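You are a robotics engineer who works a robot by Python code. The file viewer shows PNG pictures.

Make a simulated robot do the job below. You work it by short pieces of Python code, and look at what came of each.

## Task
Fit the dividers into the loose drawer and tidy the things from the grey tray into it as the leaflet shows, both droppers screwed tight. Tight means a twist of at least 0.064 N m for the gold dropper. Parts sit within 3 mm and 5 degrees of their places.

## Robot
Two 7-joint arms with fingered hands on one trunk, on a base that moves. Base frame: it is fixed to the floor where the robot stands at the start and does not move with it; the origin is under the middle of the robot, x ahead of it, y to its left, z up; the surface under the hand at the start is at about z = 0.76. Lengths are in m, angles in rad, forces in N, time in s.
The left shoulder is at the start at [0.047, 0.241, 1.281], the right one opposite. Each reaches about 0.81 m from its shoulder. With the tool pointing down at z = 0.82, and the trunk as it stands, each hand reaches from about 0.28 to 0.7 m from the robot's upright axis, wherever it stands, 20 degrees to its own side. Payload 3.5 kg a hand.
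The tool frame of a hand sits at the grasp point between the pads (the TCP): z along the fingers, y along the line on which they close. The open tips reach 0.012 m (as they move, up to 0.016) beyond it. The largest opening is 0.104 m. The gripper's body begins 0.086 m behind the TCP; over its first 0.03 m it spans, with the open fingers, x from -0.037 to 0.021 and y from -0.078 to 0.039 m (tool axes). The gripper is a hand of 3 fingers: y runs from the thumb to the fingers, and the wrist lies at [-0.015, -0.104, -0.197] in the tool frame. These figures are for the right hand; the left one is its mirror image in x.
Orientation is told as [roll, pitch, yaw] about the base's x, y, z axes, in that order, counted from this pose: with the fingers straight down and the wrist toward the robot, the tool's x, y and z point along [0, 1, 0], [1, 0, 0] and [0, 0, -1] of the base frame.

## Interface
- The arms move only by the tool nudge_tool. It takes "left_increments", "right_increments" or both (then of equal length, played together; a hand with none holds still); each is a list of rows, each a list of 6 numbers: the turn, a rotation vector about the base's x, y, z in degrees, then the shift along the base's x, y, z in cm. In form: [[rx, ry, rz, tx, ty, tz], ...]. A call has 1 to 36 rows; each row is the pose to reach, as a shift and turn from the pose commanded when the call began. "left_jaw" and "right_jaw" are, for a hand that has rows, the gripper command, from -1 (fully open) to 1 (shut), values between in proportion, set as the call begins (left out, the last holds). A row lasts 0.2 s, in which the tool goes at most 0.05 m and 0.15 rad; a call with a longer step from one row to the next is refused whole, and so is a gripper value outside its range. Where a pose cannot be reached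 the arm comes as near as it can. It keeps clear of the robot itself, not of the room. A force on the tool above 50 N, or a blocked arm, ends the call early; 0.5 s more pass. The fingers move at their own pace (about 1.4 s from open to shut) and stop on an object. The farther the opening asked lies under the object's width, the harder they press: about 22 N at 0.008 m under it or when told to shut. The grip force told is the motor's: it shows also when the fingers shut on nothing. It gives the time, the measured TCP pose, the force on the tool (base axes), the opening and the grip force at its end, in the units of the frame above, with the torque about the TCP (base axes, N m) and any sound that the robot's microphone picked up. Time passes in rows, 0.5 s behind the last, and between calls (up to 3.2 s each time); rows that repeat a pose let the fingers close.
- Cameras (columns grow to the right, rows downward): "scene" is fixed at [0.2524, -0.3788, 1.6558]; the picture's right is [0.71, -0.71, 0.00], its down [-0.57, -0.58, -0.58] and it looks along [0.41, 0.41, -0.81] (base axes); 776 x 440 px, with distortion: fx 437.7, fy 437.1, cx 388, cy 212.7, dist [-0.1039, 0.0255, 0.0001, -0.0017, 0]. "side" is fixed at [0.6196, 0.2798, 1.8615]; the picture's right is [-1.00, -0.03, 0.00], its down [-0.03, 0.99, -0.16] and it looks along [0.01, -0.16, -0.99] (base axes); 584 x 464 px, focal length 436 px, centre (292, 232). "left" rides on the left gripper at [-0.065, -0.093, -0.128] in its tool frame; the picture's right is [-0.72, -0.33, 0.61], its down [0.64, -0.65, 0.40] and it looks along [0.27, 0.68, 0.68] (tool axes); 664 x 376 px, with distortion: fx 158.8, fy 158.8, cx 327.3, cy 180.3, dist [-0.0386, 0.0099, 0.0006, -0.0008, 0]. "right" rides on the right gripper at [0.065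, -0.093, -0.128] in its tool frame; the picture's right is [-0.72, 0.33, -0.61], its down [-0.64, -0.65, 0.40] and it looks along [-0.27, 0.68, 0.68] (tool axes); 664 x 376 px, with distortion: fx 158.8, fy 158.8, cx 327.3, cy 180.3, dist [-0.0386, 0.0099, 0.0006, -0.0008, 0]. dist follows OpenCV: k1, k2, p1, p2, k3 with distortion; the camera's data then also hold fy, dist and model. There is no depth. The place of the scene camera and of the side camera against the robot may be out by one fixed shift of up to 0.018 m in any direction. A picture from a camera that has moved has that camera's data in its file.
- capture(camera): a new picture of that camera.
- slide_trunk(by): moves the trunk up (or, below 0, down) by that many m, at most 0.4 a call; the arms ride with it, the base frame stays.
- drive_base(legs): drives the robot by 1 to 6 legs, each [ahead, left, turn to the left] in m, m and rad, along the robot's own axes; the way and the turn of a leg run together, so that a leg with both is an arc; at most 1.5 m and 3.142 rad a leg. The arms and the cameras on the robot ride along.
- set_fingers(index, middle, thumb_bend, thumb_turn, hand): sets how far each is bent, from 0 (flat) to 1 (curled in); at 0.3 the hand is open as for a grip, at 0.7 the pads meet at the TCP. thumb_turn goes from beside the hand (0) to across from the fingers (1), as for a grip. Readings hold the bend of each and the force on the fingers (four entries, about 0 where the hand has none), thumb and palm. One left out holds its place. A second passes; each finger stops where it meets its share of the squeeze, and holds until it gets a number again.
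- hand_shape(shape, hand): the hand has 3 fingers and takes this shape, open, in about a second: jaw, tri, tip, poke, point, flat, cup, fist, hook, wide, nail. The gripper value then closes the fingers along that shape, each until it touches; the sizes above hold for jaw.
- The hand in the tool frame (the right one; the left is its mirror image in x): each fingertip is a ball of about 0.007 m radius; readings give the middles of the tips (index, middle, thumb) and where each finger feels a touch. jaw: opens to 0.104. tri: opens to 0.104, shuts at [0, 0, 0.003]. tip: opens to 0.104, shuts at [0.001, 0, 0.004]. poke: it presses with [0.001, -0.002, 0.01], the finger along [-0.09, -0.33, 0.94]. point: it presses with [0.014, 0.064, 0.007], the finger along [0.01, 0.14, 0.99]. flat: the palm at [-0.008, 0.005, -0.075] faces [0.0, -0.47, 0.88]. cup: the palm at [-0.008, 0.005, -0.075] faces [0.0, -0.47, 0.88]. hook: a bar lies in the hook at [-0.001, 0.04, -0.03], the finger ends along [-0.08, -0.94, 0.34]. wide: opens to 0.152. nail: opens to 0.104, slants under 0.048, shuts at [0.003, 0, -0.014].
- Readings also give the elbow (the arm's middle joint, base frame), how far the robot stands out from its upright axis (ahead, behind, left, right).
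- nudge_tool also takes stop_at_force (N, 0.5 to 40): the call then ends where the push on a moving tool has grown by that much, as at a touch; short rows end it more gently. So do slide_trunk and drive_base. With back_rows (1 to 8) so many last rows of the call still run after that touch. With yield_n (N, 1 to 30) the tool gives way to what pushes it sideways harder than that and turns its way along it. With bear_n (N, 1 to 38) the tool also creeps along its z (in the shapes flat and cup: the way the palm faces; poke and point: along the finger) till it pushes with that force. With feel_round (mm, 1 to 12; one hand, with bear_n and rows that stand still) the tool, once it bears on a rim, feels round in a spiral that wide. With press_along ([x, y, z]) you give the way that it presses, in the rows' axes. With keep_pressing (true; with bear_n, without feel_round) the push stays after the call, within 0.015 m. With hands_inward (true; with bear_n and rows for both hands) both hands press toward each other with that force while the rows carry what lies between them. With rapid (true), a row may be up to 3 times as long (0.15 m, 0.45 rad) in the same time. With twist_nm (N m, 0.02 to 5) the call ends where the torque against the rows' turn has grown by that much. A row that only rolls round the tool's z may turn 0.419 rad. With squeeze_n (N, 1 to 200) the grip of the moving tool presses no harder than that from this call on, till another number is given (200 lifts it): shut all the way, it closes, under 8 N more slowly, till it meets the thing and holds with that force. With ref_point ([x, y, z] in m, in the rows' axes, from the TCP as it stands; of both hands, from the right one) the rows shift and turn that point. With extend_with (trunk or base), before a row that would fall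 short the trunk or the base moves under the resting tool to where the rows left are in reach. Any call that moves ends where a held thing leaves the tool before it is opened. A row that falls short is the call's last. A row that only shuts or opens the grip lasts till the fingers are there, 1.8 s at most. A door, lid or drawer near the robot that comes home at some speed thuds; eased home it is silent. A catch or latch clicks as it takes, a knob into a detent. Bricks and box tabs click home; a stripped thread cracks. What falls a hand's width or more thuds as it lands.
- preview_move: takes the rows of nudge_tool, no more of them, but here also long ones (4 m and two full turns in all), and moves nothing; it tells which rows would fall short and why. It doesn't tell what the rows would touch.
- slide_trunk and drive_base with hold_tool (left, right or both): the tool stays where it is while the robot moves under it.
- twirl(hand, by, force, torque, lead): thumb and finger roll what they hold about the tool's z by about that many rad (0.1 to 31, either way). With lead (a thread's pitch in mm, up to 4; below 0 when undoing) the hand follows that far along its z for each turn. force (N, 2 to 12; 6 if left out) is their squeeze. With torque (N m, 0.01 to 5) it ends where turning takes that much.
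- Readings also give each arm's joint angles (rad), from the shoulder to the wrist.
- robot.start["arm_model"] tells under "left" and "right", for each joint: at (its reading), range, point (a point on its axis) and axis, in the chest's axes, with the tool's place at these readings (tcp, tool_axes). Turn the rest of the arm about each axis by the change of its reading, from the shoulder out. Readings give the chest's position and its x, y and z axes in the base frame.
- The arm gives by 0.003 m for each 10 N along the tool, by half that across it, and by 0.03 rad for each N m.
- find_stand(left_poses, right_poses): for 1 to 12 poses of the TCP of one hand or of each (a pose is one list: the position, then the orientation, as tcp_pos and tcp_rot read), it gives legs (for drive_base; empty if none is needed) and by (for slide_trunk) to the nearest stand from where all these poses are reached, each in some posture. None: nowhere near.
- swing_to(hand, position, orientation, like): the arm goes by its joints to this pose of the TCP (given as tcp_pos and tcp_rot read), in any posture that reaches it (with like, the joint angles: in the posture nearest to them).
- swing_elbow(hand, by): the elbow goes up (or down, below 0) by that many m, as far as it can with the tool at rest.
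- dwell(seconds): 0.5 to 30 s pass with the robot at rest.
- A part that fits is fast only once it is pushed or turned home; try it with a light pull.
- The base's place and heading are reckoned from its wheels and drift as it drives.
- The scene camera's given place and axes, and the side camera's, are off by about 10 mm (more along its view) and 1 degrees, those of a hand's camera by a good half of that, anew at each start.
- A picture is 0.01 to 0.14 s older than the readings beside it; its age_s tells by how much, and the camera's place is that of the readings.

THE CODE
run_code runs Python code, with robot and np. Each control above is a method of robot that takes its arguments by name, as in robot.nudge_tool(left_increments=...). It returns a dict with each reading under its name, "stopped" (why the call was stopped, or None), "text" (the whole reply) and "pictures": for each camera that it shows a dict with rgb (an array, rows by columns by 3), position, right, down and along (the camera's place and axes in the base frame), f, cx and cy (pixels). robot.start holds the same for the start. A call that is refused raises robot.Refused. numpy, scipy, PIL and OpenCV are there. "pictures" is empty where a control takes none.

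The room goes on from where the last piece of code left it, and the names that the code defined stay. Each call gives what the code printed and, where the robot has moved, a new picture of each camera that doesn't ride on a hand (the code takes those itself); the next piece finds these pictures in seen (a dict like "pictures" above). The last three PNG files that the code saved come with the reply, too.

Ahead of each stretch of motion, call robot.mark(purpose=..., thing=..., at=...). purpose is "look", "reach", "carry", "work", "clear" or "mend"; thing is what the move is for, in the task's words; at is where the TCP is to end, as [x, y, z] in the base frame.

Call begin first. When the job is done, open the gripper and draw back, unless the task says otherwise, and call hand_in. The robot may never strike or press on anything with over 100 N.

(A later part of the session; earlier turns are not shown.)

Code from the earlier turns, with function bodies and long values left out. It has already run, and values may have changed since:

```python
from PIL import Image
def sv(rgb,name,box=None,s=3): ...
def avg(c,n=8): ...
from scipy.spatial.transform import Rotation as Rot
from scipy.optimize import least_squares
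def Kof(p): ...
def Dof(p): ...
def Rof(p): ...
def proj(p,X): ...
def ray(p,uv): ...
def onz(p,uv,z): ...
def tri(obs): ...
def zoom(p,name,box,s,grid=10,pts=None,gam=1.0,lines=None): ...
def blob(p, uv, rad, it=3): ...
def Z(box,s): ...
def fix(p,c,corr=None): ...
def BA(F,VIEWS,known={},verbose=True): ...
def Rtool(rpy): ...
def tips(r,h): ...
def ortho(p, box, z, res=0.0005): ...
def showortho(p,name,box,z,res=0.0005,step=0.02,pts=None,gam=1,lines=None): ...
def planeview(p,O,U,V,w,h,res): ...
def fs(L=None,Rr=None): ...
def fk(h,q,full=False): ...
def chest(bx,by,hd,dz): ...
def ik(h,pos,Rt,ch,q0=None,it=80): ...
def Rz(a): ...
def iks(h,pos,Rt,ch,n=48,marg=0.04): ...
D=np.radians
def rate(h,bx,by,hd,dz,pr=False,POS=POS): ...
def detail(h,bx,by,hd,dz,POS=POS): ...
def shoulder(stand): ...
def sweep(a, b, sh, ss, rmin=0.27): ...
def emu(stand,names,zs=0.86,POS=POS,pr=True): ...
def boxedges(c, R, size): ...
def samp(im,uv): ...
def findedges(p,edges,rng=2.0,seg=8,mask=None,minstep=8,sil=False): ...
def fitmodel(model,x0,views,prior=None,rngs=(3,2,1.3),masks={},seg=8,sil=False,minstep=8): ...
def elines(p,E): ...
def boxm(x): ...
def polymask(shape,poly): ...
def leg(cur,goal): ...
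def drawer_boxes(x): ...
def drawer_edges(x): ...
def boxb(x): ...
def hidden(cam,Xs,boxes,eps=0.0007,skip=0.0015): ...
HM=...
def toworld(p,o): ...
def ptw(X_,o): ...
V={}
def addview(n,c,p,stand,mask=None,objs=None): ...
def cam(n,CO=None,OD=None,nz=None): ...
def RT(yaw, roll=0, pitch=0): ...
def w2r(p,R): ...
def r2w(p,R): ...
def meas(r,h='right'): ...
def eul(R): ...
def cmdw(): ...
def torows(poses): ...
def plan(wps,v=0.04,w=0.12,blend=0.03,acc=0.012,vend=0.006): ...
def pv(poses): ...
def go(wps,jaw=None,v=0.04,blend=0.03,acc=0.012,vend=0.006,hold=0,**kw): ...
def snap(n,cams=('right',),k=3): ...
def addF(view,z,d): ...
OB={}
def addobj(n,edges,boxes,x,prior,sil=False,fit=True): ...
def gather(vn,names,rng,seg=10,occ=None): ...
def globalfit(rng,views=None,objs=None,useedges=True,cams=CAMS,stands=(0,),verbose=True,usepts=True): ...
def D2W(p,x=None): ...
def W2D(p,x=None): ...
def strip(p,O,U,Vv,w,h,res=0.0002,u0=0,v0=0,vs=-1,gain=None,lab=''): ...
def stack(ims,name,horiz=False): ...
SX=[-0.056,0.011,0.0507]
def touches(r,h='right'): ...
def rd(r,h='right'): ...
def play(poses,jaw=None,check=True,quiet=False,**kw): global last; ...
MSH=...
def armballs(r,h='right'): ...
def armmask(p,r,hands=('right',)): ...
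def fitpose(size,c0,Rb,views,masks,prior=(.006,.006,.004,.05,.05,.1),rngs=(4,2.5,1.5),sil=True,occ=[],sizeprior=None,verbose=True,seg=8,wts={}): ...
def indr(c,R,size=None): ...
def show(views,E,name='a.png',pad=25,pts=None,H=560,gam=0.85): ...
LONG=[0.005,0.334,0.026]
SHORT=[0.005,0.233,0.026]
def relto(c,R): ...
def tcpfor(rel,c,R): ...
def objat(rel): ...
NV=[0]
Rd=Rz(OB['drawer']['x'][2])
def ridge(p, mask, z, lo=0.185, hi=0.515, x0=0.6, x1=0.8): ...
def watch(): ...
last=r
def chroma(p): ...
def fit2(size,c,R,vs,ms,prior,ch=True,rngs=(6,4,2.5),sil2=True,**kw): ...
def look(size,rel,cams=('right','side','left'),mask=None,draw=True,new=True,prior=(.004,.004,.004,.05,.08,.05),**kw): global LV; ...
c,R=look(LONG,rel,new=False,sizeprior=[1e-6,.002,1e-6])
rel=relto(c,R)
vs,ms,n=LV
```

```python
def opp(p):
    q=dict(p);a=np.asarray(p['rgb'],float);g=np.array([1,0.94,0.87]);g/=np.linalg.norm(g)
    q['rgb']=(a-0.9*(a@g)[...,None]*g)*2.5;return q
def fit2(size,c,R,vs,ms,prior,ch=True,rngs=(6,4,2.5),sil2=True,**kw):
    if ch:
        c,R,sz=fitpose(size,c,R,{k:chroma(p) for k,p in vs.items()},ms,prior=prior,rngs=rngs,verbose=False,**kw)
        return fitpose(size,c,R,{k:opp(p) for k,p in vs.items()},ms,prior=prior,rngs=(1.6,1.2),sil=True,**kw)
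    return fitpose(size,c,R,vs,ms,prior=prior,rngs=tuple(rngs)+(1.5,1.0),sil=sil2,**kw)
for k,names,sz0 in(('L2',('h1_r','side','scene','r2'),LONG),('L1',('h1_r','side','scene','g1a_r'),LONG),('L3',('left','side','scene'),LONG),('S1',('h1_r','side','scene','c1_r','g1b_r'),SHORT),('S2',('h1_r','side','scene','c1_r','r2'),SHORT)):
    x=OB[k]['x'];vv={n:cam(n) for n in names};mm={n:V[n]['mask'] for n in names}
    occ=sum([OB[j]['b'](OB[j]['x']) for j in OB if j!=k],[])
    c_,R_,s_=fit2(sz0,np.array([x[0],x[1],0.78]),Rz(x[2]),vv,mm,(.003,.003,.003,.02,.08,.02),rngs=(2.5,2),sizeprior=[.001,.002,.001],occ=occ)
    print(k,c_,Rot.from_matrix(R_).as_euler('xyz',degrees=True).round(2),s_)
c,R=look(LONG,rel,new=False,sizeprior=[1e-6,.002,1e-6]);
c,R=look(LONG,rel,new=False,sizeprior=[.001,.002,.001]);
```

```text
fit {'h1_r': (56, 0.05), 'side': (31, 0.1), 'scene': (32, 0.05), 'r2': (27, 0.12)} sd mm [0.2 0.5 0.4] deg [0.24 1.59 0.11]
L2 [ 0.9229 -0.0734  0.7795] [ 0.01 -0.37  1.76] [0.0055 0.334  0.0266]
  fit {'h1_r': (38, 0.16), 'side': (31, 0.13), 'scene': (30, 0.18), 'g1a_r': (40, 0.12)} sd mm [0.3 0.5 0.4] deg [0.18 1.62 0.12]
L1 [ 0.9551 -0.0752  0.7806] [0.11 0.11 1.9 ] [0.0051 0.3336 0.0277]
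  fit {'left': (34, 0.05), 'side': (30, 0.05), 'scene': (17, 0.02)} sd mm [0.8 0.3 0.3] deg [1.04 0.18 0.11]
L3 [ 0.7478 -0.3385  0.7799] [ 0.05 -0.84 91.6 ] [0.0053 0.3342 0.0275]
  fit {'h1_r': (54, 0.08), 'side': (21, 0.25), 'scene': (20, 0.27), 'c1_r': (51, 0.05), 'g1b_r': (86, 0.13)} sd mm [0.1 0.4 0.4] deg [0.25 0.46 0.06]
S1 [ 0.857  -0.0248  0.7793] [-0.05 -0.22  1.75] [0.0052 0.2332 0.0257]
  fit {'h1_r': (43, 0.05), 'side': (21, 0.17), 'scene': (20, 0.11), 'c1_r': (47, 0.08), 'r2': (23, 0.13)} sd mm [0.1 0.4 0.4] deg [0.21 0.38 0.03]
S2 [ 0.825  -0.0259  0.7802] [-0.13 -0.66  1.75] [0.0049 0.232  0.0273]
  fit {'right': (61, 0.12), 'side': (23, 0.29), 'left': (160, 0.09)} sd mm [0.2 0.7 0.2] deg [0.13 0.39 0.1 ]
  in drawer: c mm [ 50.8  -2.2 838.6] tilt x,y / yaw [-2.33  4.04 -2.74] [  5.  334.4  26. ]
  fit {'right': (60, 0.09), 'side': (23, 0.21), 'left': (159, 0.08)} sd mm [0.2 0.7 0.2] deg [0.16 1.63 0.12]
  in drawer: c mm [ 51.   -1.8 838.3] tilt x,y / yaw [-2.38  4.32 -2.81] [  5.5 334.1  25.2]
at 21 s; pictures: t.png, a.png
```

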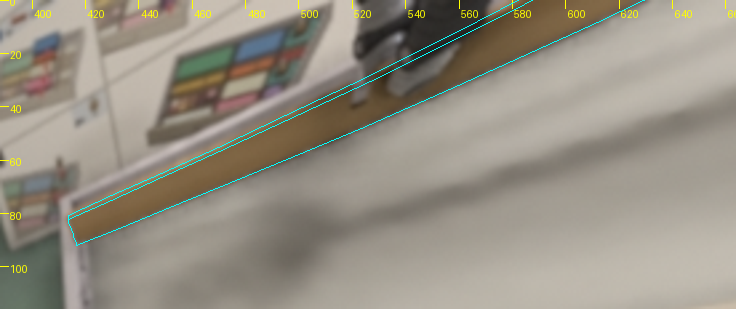

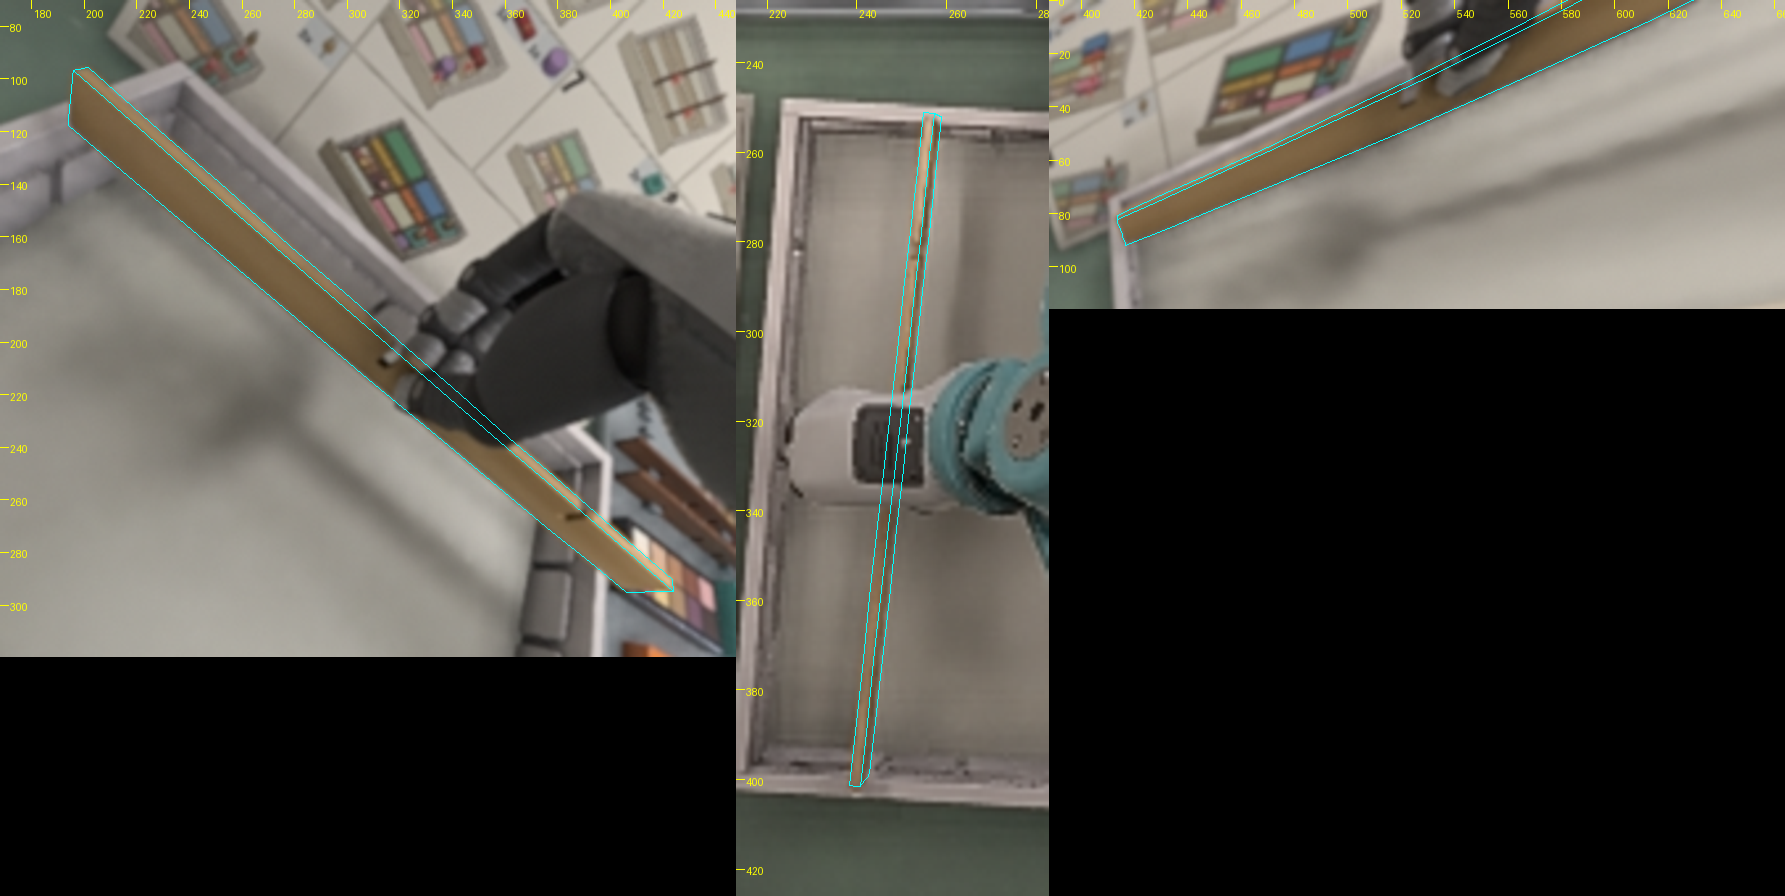

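```python
def reloc(n,cams,ms,occ=[],update=True,rngs=(2.0,1.3),pri=(.002,.002,.01)):
    # drawer pose and hand camera reading noise from the drawer's edges
    o=OB['drawer'];ks={c:n+(c[0] if c in('left','right') else c) for c in cams};hs=[c for c in cams if c in('left','right')]
    x=np.zeros(3+6*len(hs));x0=o['x'].copy()
    def st(x):
        d=x0.copy();d[:3]+=x[:3]
        return d,{c:cam(ks[c],nz=x[3+6*hs.index(c):9+6*hs.index(c)] if c in hs else None) for c in cams}
    for rng in rngs:
        d,cs=st(x);E=drawer_edges(d);O={}
        for c,p in cs.items():
            ob=findedges(p,E,rng,10,ms[c])
            if not ob: continue
            Xs=np.array([E[q[0]][0]+q[1]*(E[q[0]][1]-E[q[0]][0]) for q in ob])
            hd=hidden(p['position'],Xs,drawer_boxes(d)+[(a,b,s+0.006) for a,b,s in occ]);ob=[q for q,g in zip(ob,hd) if not g]
            if ob: O[c]=tuple(np.array([q[j] for q in ob]) for j in range(5))
        def res(x):
            d,cs=st(x);E=drawer_edges(d);Aa=np.array([e[0] for e in E]);Bb=np.array([e[1] for e in E])
            e=np.concatenate([((proj(cs[c],Aa[i]+t[:,None]*(Bb[i]-Aa[i]))-uv)*nr).sum(1)*w/(0.35 if c=='side' else 0.7) for c,(i,t,uv,nr,w) in O.items()])
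            return np.r_[np.sign(e)*np.sqrt(np.log1p(e*e)),x[:3]/pri,x[3:]/np.tile([.0012]*3+[.0006]*3,len(hs))]
        x=least_squares(res,x,x_scale=0.001).x
    print('  drawer moved mm',(x[:2]*1000).round(2),'deg',np.degrees(x[2]).round(2),'cam noise',(x[3:]*1000).round(1))
    for c in hs: V[ks[c]]['nz']=x[3+6*hs.index(c):9+6*hs.index(c)].copy()
    if update: o['x'][:3]+=x[:3]
INDR=[]   # boxes already in the drawer, in its frame
def inboxes(): 
    Rd=Rz(OB['drawer']['x'][2]);return [(D2W(c),Rd@R,np.array(s)) for c,R,s in INDR]
def look(size,rel,cams=('right','side','left'),mask=None,draw=True,new=True,prior=(.004,.004,.004,.05,.08,.05),loc=True,fitcams=None,**kw):
    global LV,Rd
    if new:
        NV[0]+=1;snap('v%d_'%NV[0],cams)
    n='v%d_'%NV[0];vs={};ms={};ks={c:n+(c[0] if c in('left','right') else c) for c in cams}
    for c,k in ks.items():
        V[k]['objs']=[];p=cam(k)
        ms[c]=(MSH if mask is None else mask) if c=='right' else armmask(p,last)|(HM['left'] if c=='left' else False)
    c0,Rb=objat(rel)
    if loc: reloc(n,cams,ms,occ=[(c0,Rb,np.array(size))]+inboxes());Rd=Rz(OB['drawer']['x'][2])
    vs={c:cam(k) for c,k in ks.items() if fitcams is None or c in fitcams}
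    c,R,sz=fit2(size,c0,Rb,vs,ms,prior,occ=drawer_boxes(OB['drawer']['x'])+inboxes(),**kw);indr(c,R,sz)
    if draw: show(vs,boxedges(c,R,sz))
    LV=(vs,ms,n)
    return c,R
LONG=[0.005,0.334,0.0265];SHORT=[0.005,0.233,0.0265]
c,R=look(LONG,rel,new=False,draw=False);rel=relto(c,R)
robot.mark(purpose='carry',thing='long divider',at=[0.717,0.348,0.793])
tg=tcpfor(rel,D2W([SX[2],0,0.832]),Rd);print(tg[0],eul(tg[1]))
r=go([tg],v=0.01,acc=0.004,vend=0.003)
c,R=look(LONG,rel,rngs=(4,2.5));rel=relto(c,R)
```

```text
drawer moved mm [-0.01  0.19] deg 0.01 cam noise [ 1.3 -0.5  0.1  0.7  0.5 -0.6  0.8  1.   0.2 -0.3  0.4 -0.3]
  fit {'right': (60, 0.12), 'side': (22, 0.08), 'left': (151, 0.09)} sd mm [0.2 0.4 0.2] deg [0.12 0.37 0.09]
  in drawer: c mm [ 52.1  -0.6 836.9] tilt x,y / yaw [-2.52  3.88 -2.97] [  5.  334.   26.5]
[0.7147 0.3475 0.844 ] [ 2.2509 -4.0379  2.3027]
t 22.5 stop None | W [0.7167 0.3485 0.8439] rot [ 2.69 -3.61  2.23] F [-0.2, -0.3, -0.3]  M [0.02, 0.02, -0.01] w 0.0038 g 8.3
   tips [[0.0058, 0.0061, 0.0031], [-0.0107, 0.0047, 0.0033], [0.0008, -0.0104, 0.0032]] ff [4.5, 2.2, 0.0, 0.0, 6.5, 0.1] touch [[0.0069, 0.0013, 0.0031], [-0.0104, 0.0001, 0.0023], [-0.0001, -0.004, 0.0027]]
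   elbow [0.5489, 0.0601, 0.9415] q [0.737, 0.038, -0.7, 1.588, -0.262, -1.738, 1.173]
   rows 5 err mm [ 2.   1.  -0.1] deg [ 0.42  0.45 -0.04]
  drawer moved mm [ 0.07 -0.03] deg -0.02 cam noise [ 1.9  0.6  0.2  0.   0.8 -1.4  0.7  0.9  0.2 -0.2  0.4 -0.3]
  fit {'right': (62, 0.17), 'side': (24, 0.15), 'left': (240, 0.09)} sd mm [0.2 0.5 0.2] deg [0.1  0.34 0.09]
  in drawer: c mm [ 49.9  -0.1 833.3] tilt x,y / yaw [ 0.45  1.13 -0.97] [  5.  334.   26.5]
at 23 s; pictures: scene, side, t.png, a.png
```

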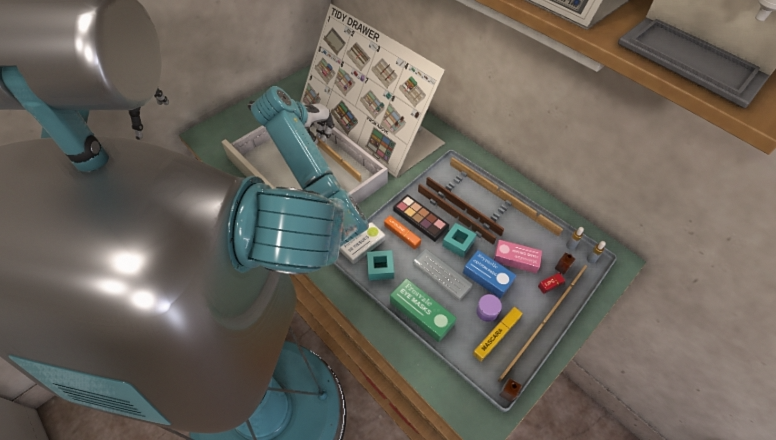

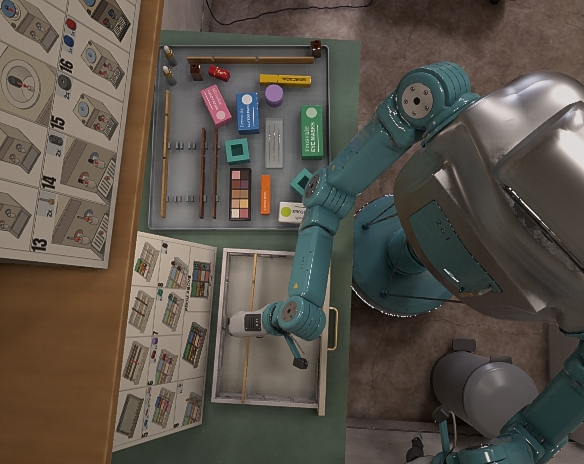

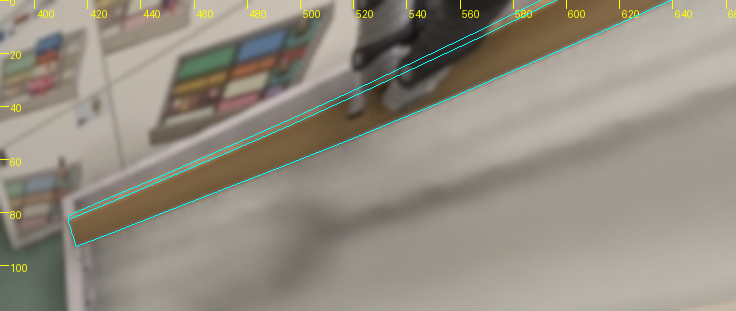

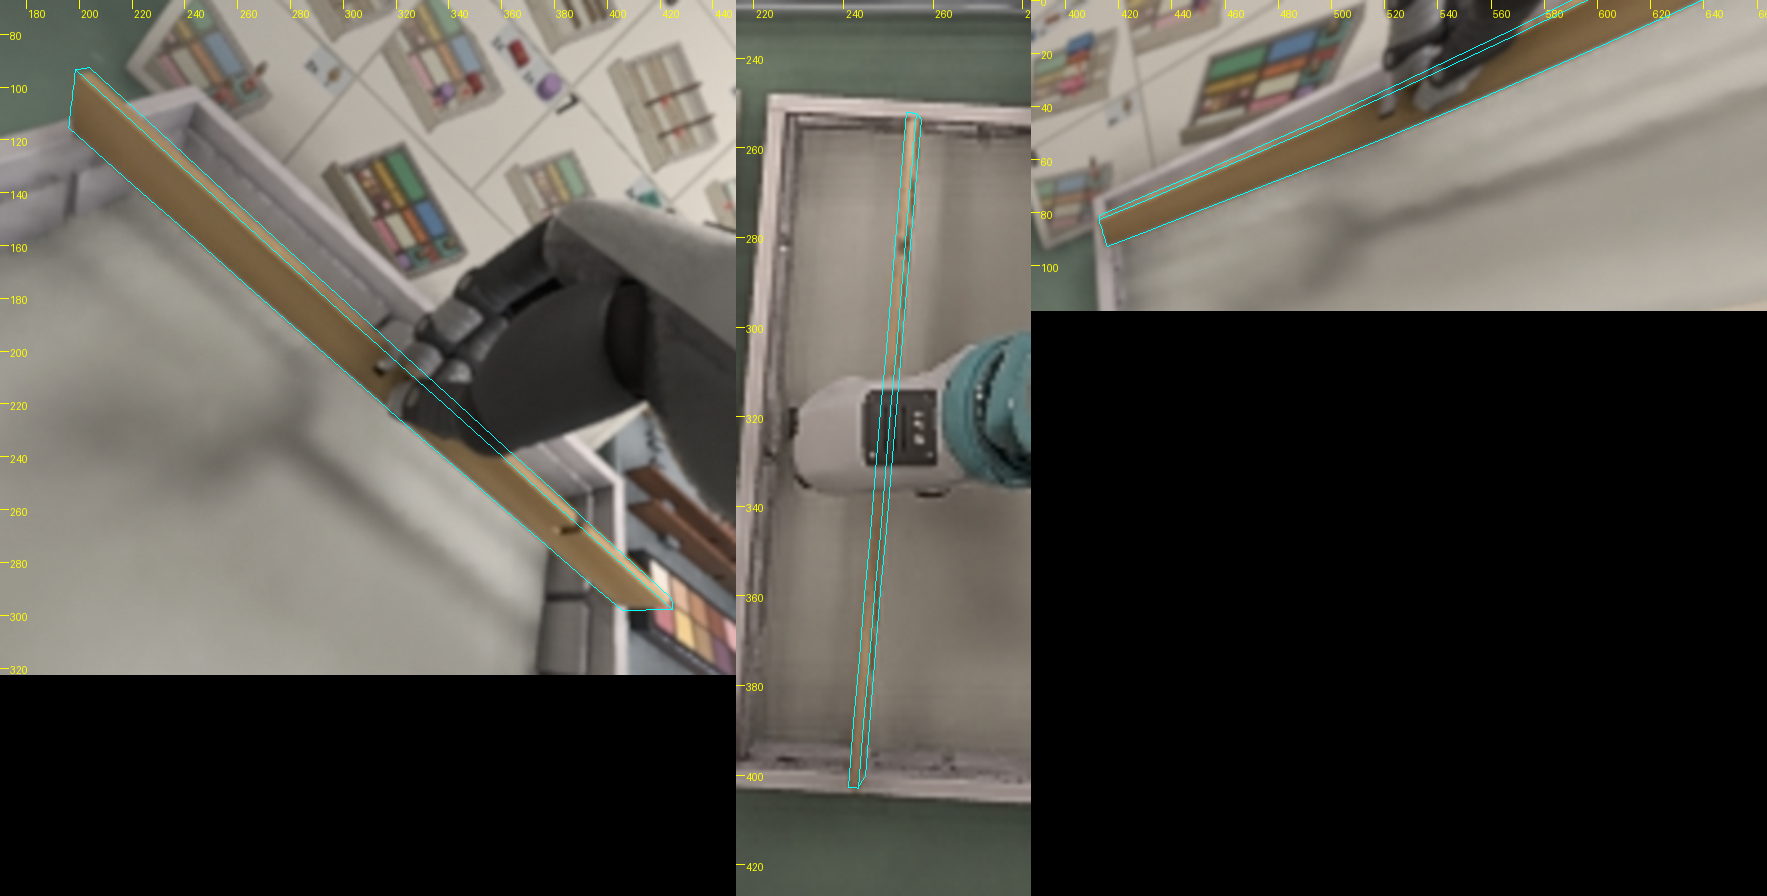

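```python
tg1=tcpfor(rel,D2W([SX[2],0,0.830]),Rd);tg=tcpfor(rel,D2W([SX[2],0,0.8145]),Rd)
r=go([tg1,tg],v=0.005,acc=0.002,vend=0.002,blend=0.002)
c,R=look(LONG,rel,rngs=(5,3,2.5));rel=relto(c,R)
```

```text
t 24.0 stop None | W [0.716  0.3486 0.825 ] rot [ 1.83 -5.1   3.04] F [0.4, -0.4, -0.4]  M [0.03, 0.0, -0.01] w 0.0038 g 8.1
   tips [[0.0058, 0.0061, 0.0031], [-0.0108, 0.0051, 0.0016], [0.0008, -0.0104, 0.0032]] ff [4.6, 1.8, 0.0, 0.0, 6.3, 0.0] touch [[0.0071, 0.0007, 0.0027], [-0.0105, -0.0004, 0.0018], [0.0011, -0.0034, 0.0017]]
   elbow [0.5429, 0.0569, 0.934] q [0.712, 0.045, -0.724, 1.552, -0.29, -1.681, 1.19]
   rows 6 err mm [ 0.7  0.9 -0.2] deg [ 0.12  0.03 -0.28]
  drawer moved mm [0.15 0.14] deg 0.0 cam noise [-2.9  1.6 -0.7 -2.  -0.9  0.9  0.7  0.8  0.4 -0.2  0.5 -0.3]
  fit {'right': (42, 0.24), 'side': (26, 0.12), 'left': (51, 0.12)} sd mm [0.2 0.5 0.3] deg [0.15 0.62 0.13]
  in drawer: c mm [ 50.6   2.2 810.6] tilt x,y / yaw [  6.23 -11.56  -1.64] [  5.  334.   26.5]
at 24 s; pictures: scene, side, t.png, a.png
```

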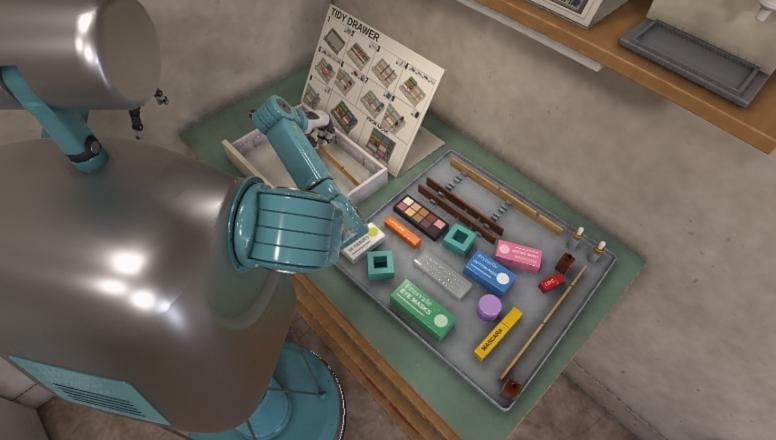

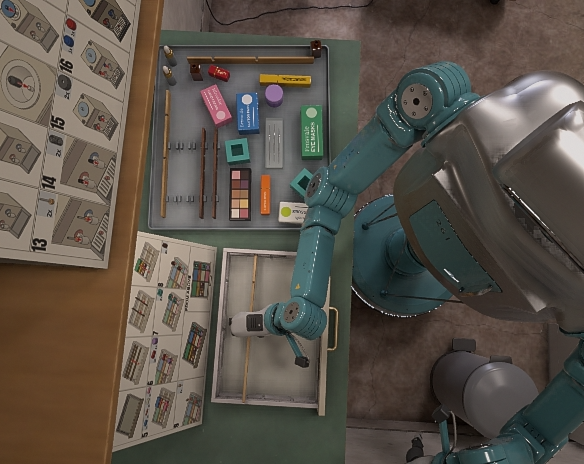

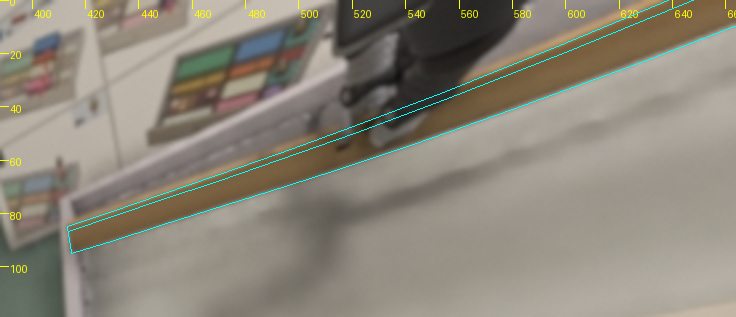

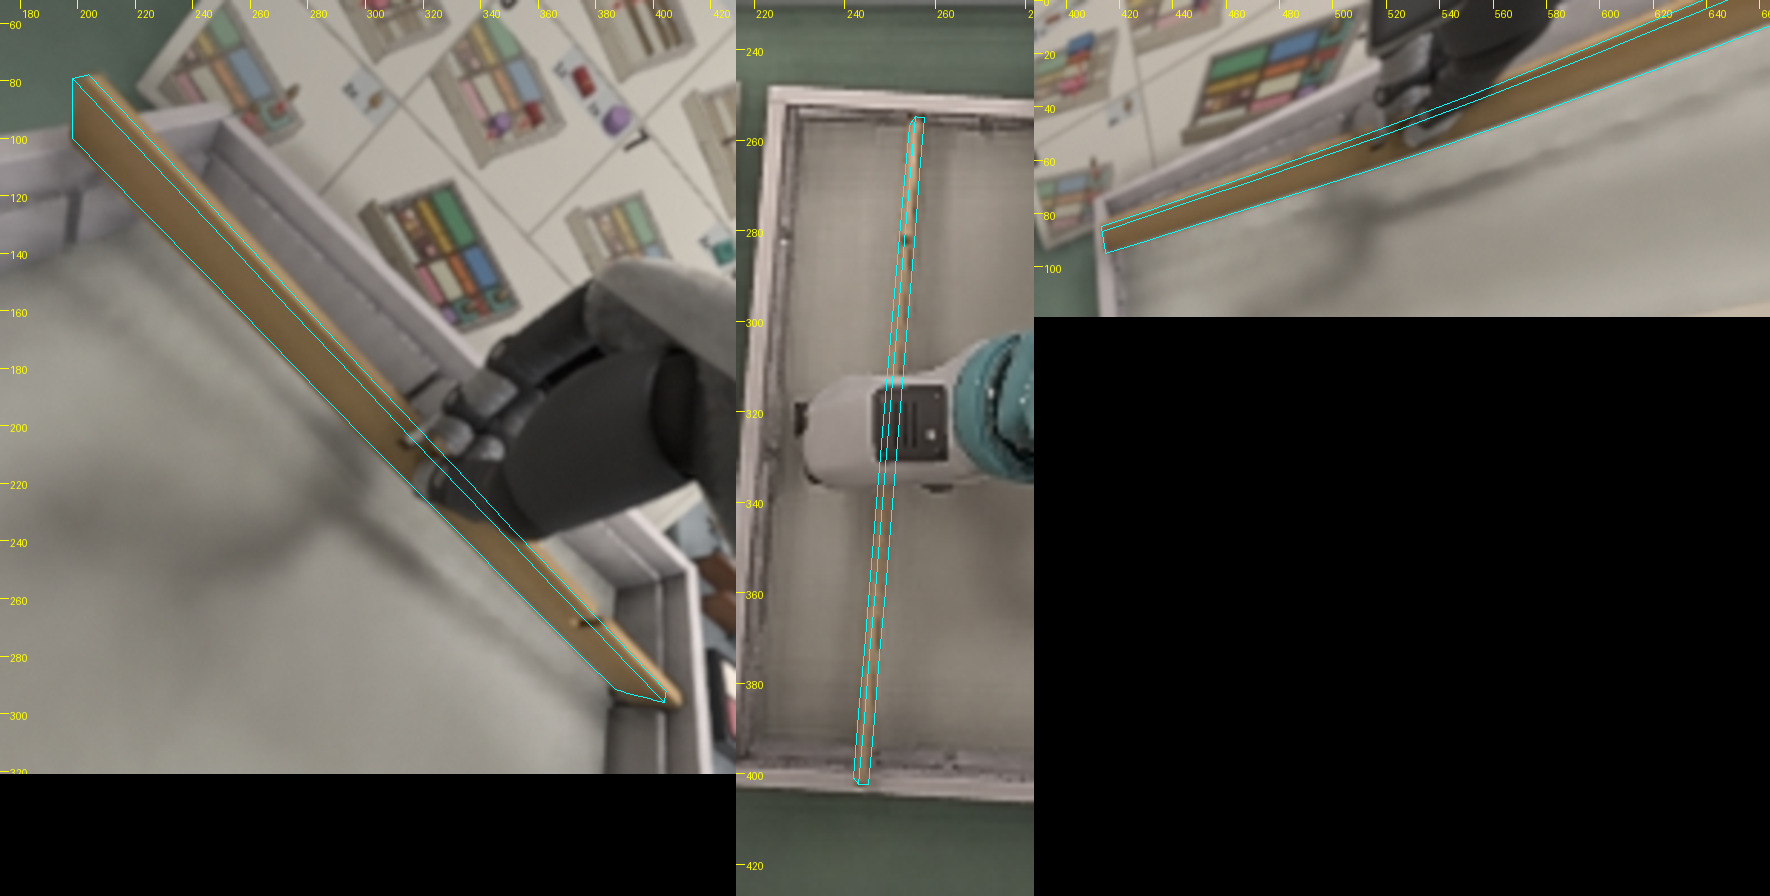

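```python
def ends(vs,c,R,size,name='b.png',cams=('right','side','left'),half=22,lines=True):
    ims=[]
    E=boxedges(c,R,size)
    for s in(1,-1):
        row=[]
        for k in cams:
            if k not in vs: continue
            p=vs[k];e=c+R[:,1]*s*size[1]/2;u,v=proj(p,e)[0];h=half if k!='side' else half//2
            H,W=p['rgb'].shape[:2]
            if not(0<u<W and 0<v<H) or (e-p['position'])@p['along']<0: continue
            b=(int(u-h),int(v-h),int(u+h),int(v+h))
            for ln in((None,elines(p,E)) if lines and k=='right' else (None,)):
                zoom(p,'/tmp/t.png',b,400/(2*h),grid=10,gam=0.75,lines=ln);row.append(Image.open('/tmp/t.png').copy())
        stack(row,'/tmp/t2.png',True);ims.append(Image.open('/tmp/t2.png').copy())
    stack(ims,name)
OB['drawer']['x'][:2]-=[0.00015,0.00014]
rel=relto(D2W([SX[2],0.001,0.8145]),Rd@Rot.from_euler('x',4.7,degrees=True).as_matrix())
c,R=look(LONG,rel,new=False,rngs=(3,2.5),draw=False);rel=relto(c,R)
ends(LV[0],c,R,LONG)
```

```text
drawer moved mm [0.16 0.15] deg 0.01 cam noise [-2.8  1.6 -0.9 -2.1 -0.9  1.   0.7  0.8  0.4 -0.2  0.5 -0.3]
  fit {'right': (59, 0.17), 'side': (26, 0.17), 'left': (112, 0.1)} sd mm [0.2 0.5 0.2] deg [0.12 0.42 0.11]
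  in drawer: c mm [ 49.9   0.2 813.8] tilt x,y / yaw [ 5.99  1.2  -0.06] [  5.  334.   26.5]
at 24 s; pictures: t.png, t2.png, b.png
```

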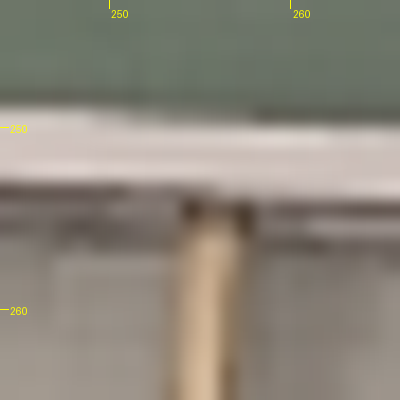

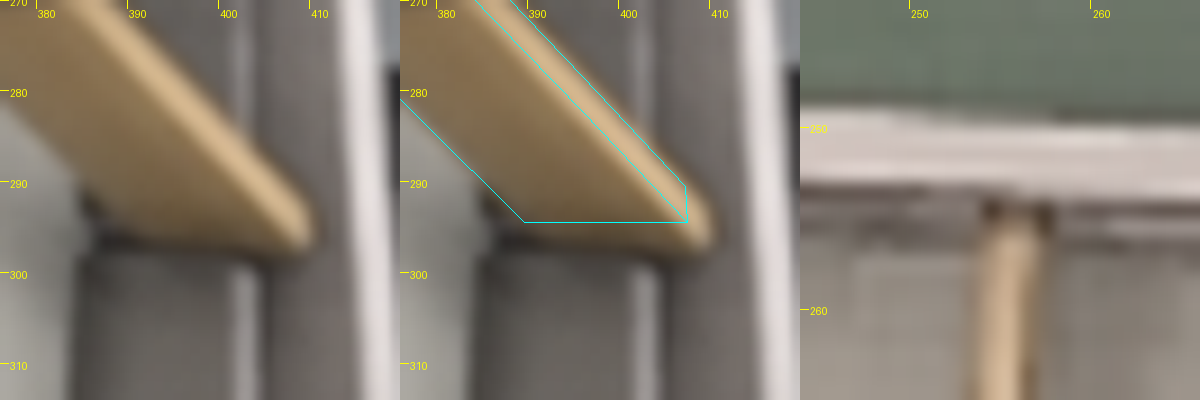

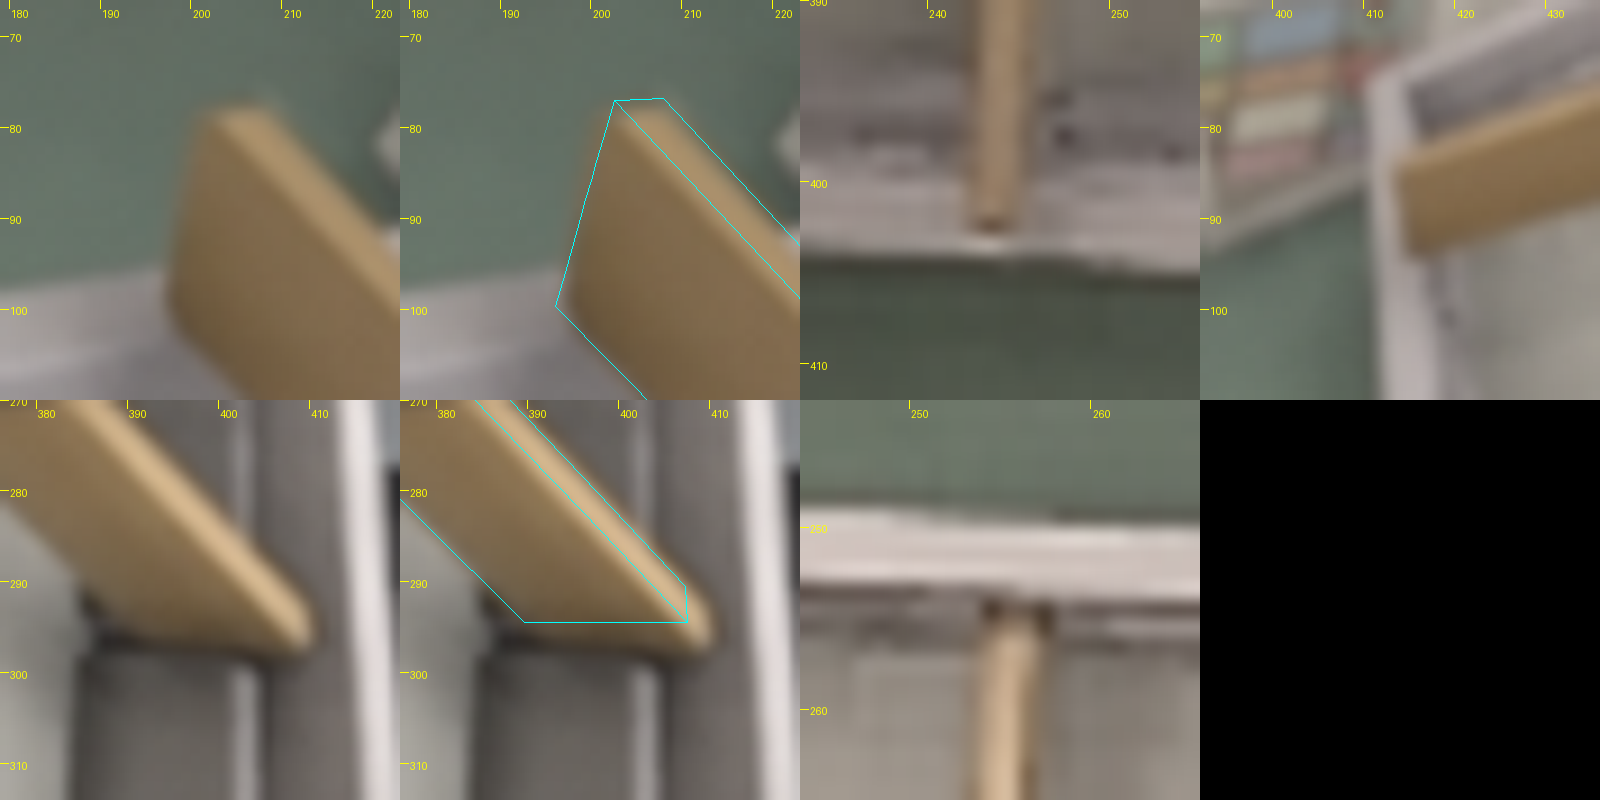

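```python
def Rx(a): return Rot.from_euler('x',a,degrees=True).as_matrix()
def Ry(a): return Rot.from_euler('y',a,degrees=True).as_matrix()
cd=W2D(c)
t1=tcpfor(rel,D2W(cd+[0.0004,-0.0014,0.0003]),Rd@Rx(6.0))
t2=tcpfor(rel,D2W(cd+[0.0004,-0.0014,-0.0055]),Rd@Rx(4.0))
r=play([t1,t1]+[tcpfor(rel,D2W(cd+[0.0004,-0.0014,-0.0055*s]),Rd@Rx(6-2*s)) for s in(0.33,0.66,1)])
c,R=look(LONG,rel,rngs=(6,4,2.5),draw=False);rel=relto(c,R)
ends(LV[0],c,R,LONG)
```

```text
t 25.4 stop None | W [0.7176 0.3475 0.8189] rot [-0.34 -5.84  3.61] F [-0.9, -0.4, -0.2]  M [0.01, -0.03, 0.02] w 0.0043 g 8.1
   tips [[0.0058, 0.0061, 0.0031], [-0.0108, 0.0051, 0.0016], [0.0008, -0.0104, 0.0032]] ff [4.4, 2.0, 0.0, 0.0, 6.6, 0.0] touch [[0.0064, -0.0002, 0.0031], [-0.0096, 0.0003, 0.0023], [0.0011, -0.0046, 0.0029]]
   elbow [0.5413, 0.0597, 0.9373] q [0.721, 0.038, -0.744, 1.52, -0.309, -1.682, 1.182]
   rows 5 err mm [ 2.2  0.9 -0.8] deg [0.02 0.3  0.  ]
  drawer moved mm [-0.21 -0.1 ] deg -0.03 cam noise [ 1.2  0.4  0.5  0.4  0.6  0.1  0.6  0.8  0.3 -0.2  0.4 -0.3]
  fit {'right': (61, 0.26), 'side': (13, 0.34), 'left': (83, 0.13)} sd mm [0.3 0.5 0.3] deg [0.16 0.44 0.17]
  in drawer: c mm [ 48.4  -4.6 810. ] tilt x,y / yaw [ 9.18 -2.79  0.73] [  5.  334.   26.5]
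at 25 s; pictures: scene, side, t.png, t2.png, b.png
```

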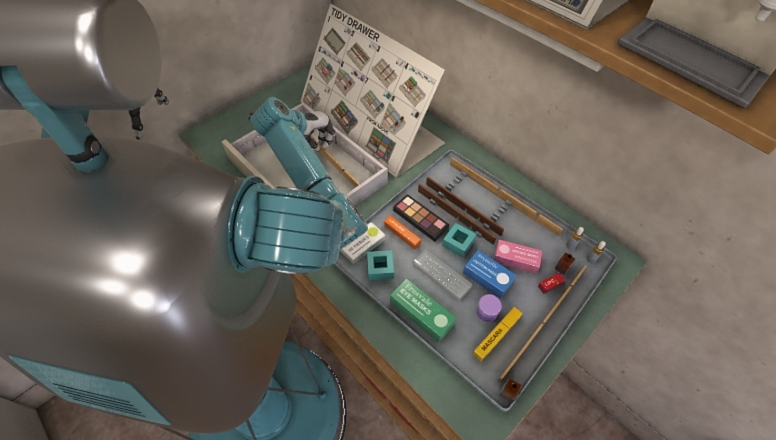

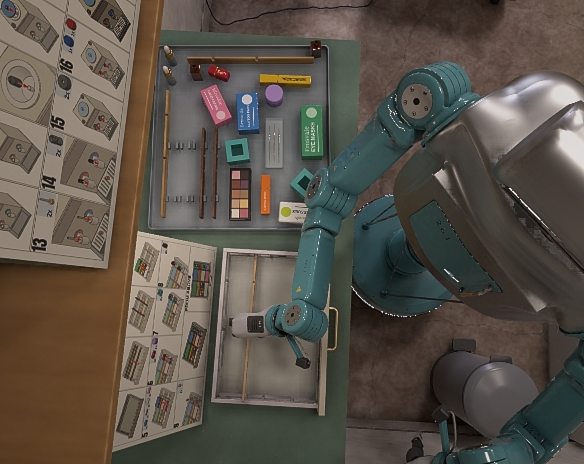

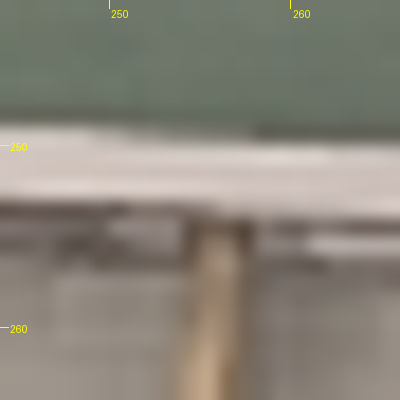

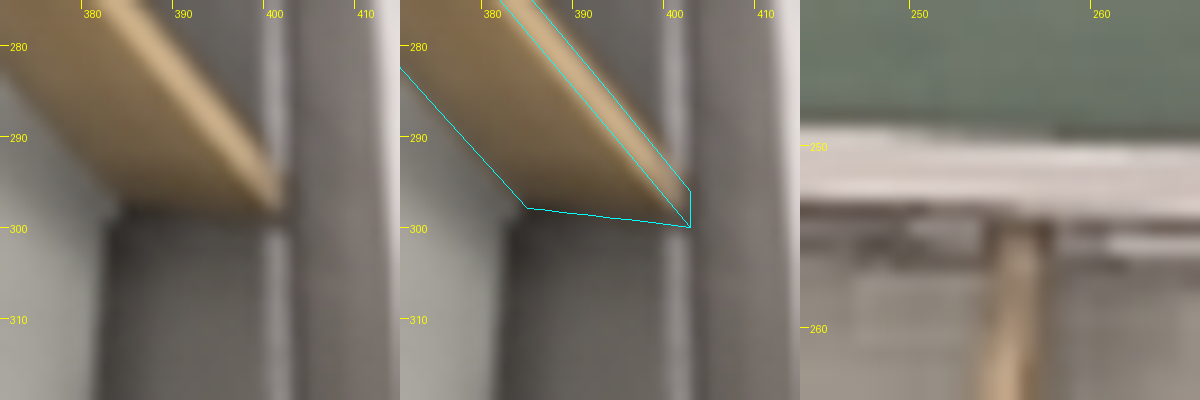

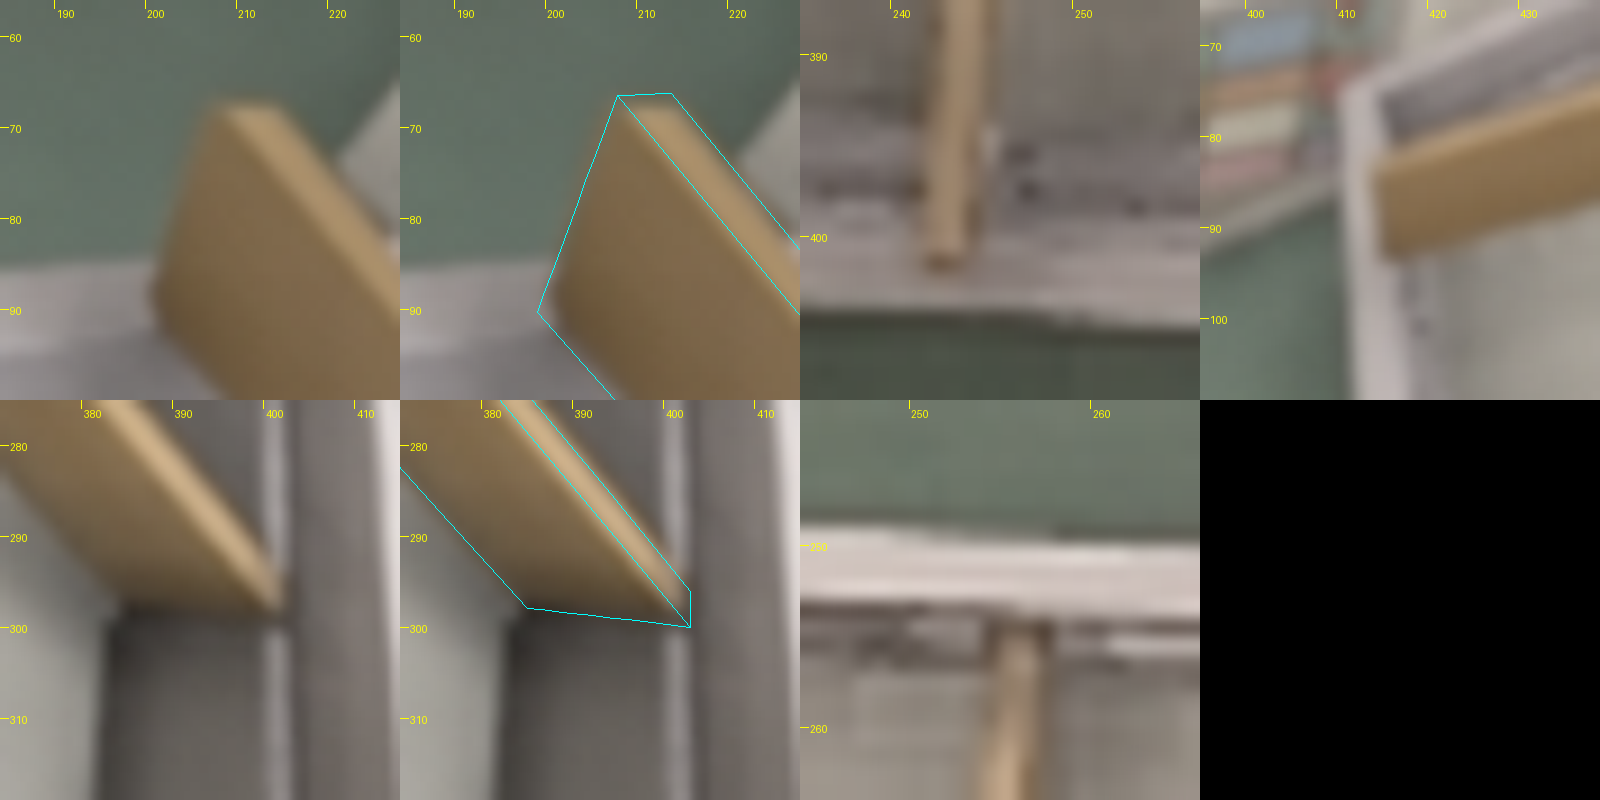

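```python
p,Q=cmdw()
ps_=[(p+Rd@np.array([-0.0003*s,-0.0024*s,-0.001*s]),Rd@Rx(-1.0*s)@Rd.T@Q) for s in(0.25,0.5,0.75,1,1,1)]
r=play(ps_)
rel=relto(D2W([SX[2],0.0,0.806]),Rd@Rx(7.5))
c,R=look(LONG,rel,rngs=(6,4,2.5),draw=False);rel=relto(c,R)
ends(LV[0],c,R,LONG)
```

```text
t 26.7 stop None | W [0.7155 0.3456 0.8179] rot [-0.92 -5.84  3.67] F [0.4, 0.4, -0.4] [0.32, 0.24, -0.15] M [0.07, -0.01, 0.01] w 0.0043 g 7.8
   tips [[0.0058, 0.0061, 0.0031], [-0.0108, 0.0051, 0.0016], [0.0008, -0.0104, 0.0032]] ff [4.5, 2.2, 0.0, 0.0, 6.8, 0.0] touch [[0.0057, 0.0006, 0.0028], [-0.0096, 0.0005, 0.0018], [-0.0003, -0.0038, 0.0016]]
   elbow [0.5394, 0.0588, 0.936] q [0.717, 0.038, -0.747, 1.522, -0.311, -1.689, 1.176]
   rows 6 err mm [ 0.5  1.4 -0.8] deg [ 0.45  0.24 -0.  ]
  drawer moved mm [ 0.03 -0.03] deg -0.02 cam noise [ 1.1  0.5  0.7  0.2  0.7 -0.5  0.6  0.7  0.3 -0.2  0.4 -0.3]
  fit {'right': (56, 0.23), 'side': (24, 0.22), 'left': (85, 0.15)} sd mm [0.2 0.4 0.2] deg [0.13 0.5  0.13]
  in drawer: c mm [ 50.2  -0.4 807.3] tilt x,y / yaw [7.36 1.95 0.03] [  5.  334.   26.5]
at 27 s; pictures: scene, side, t.png, t2.png, b.png
```

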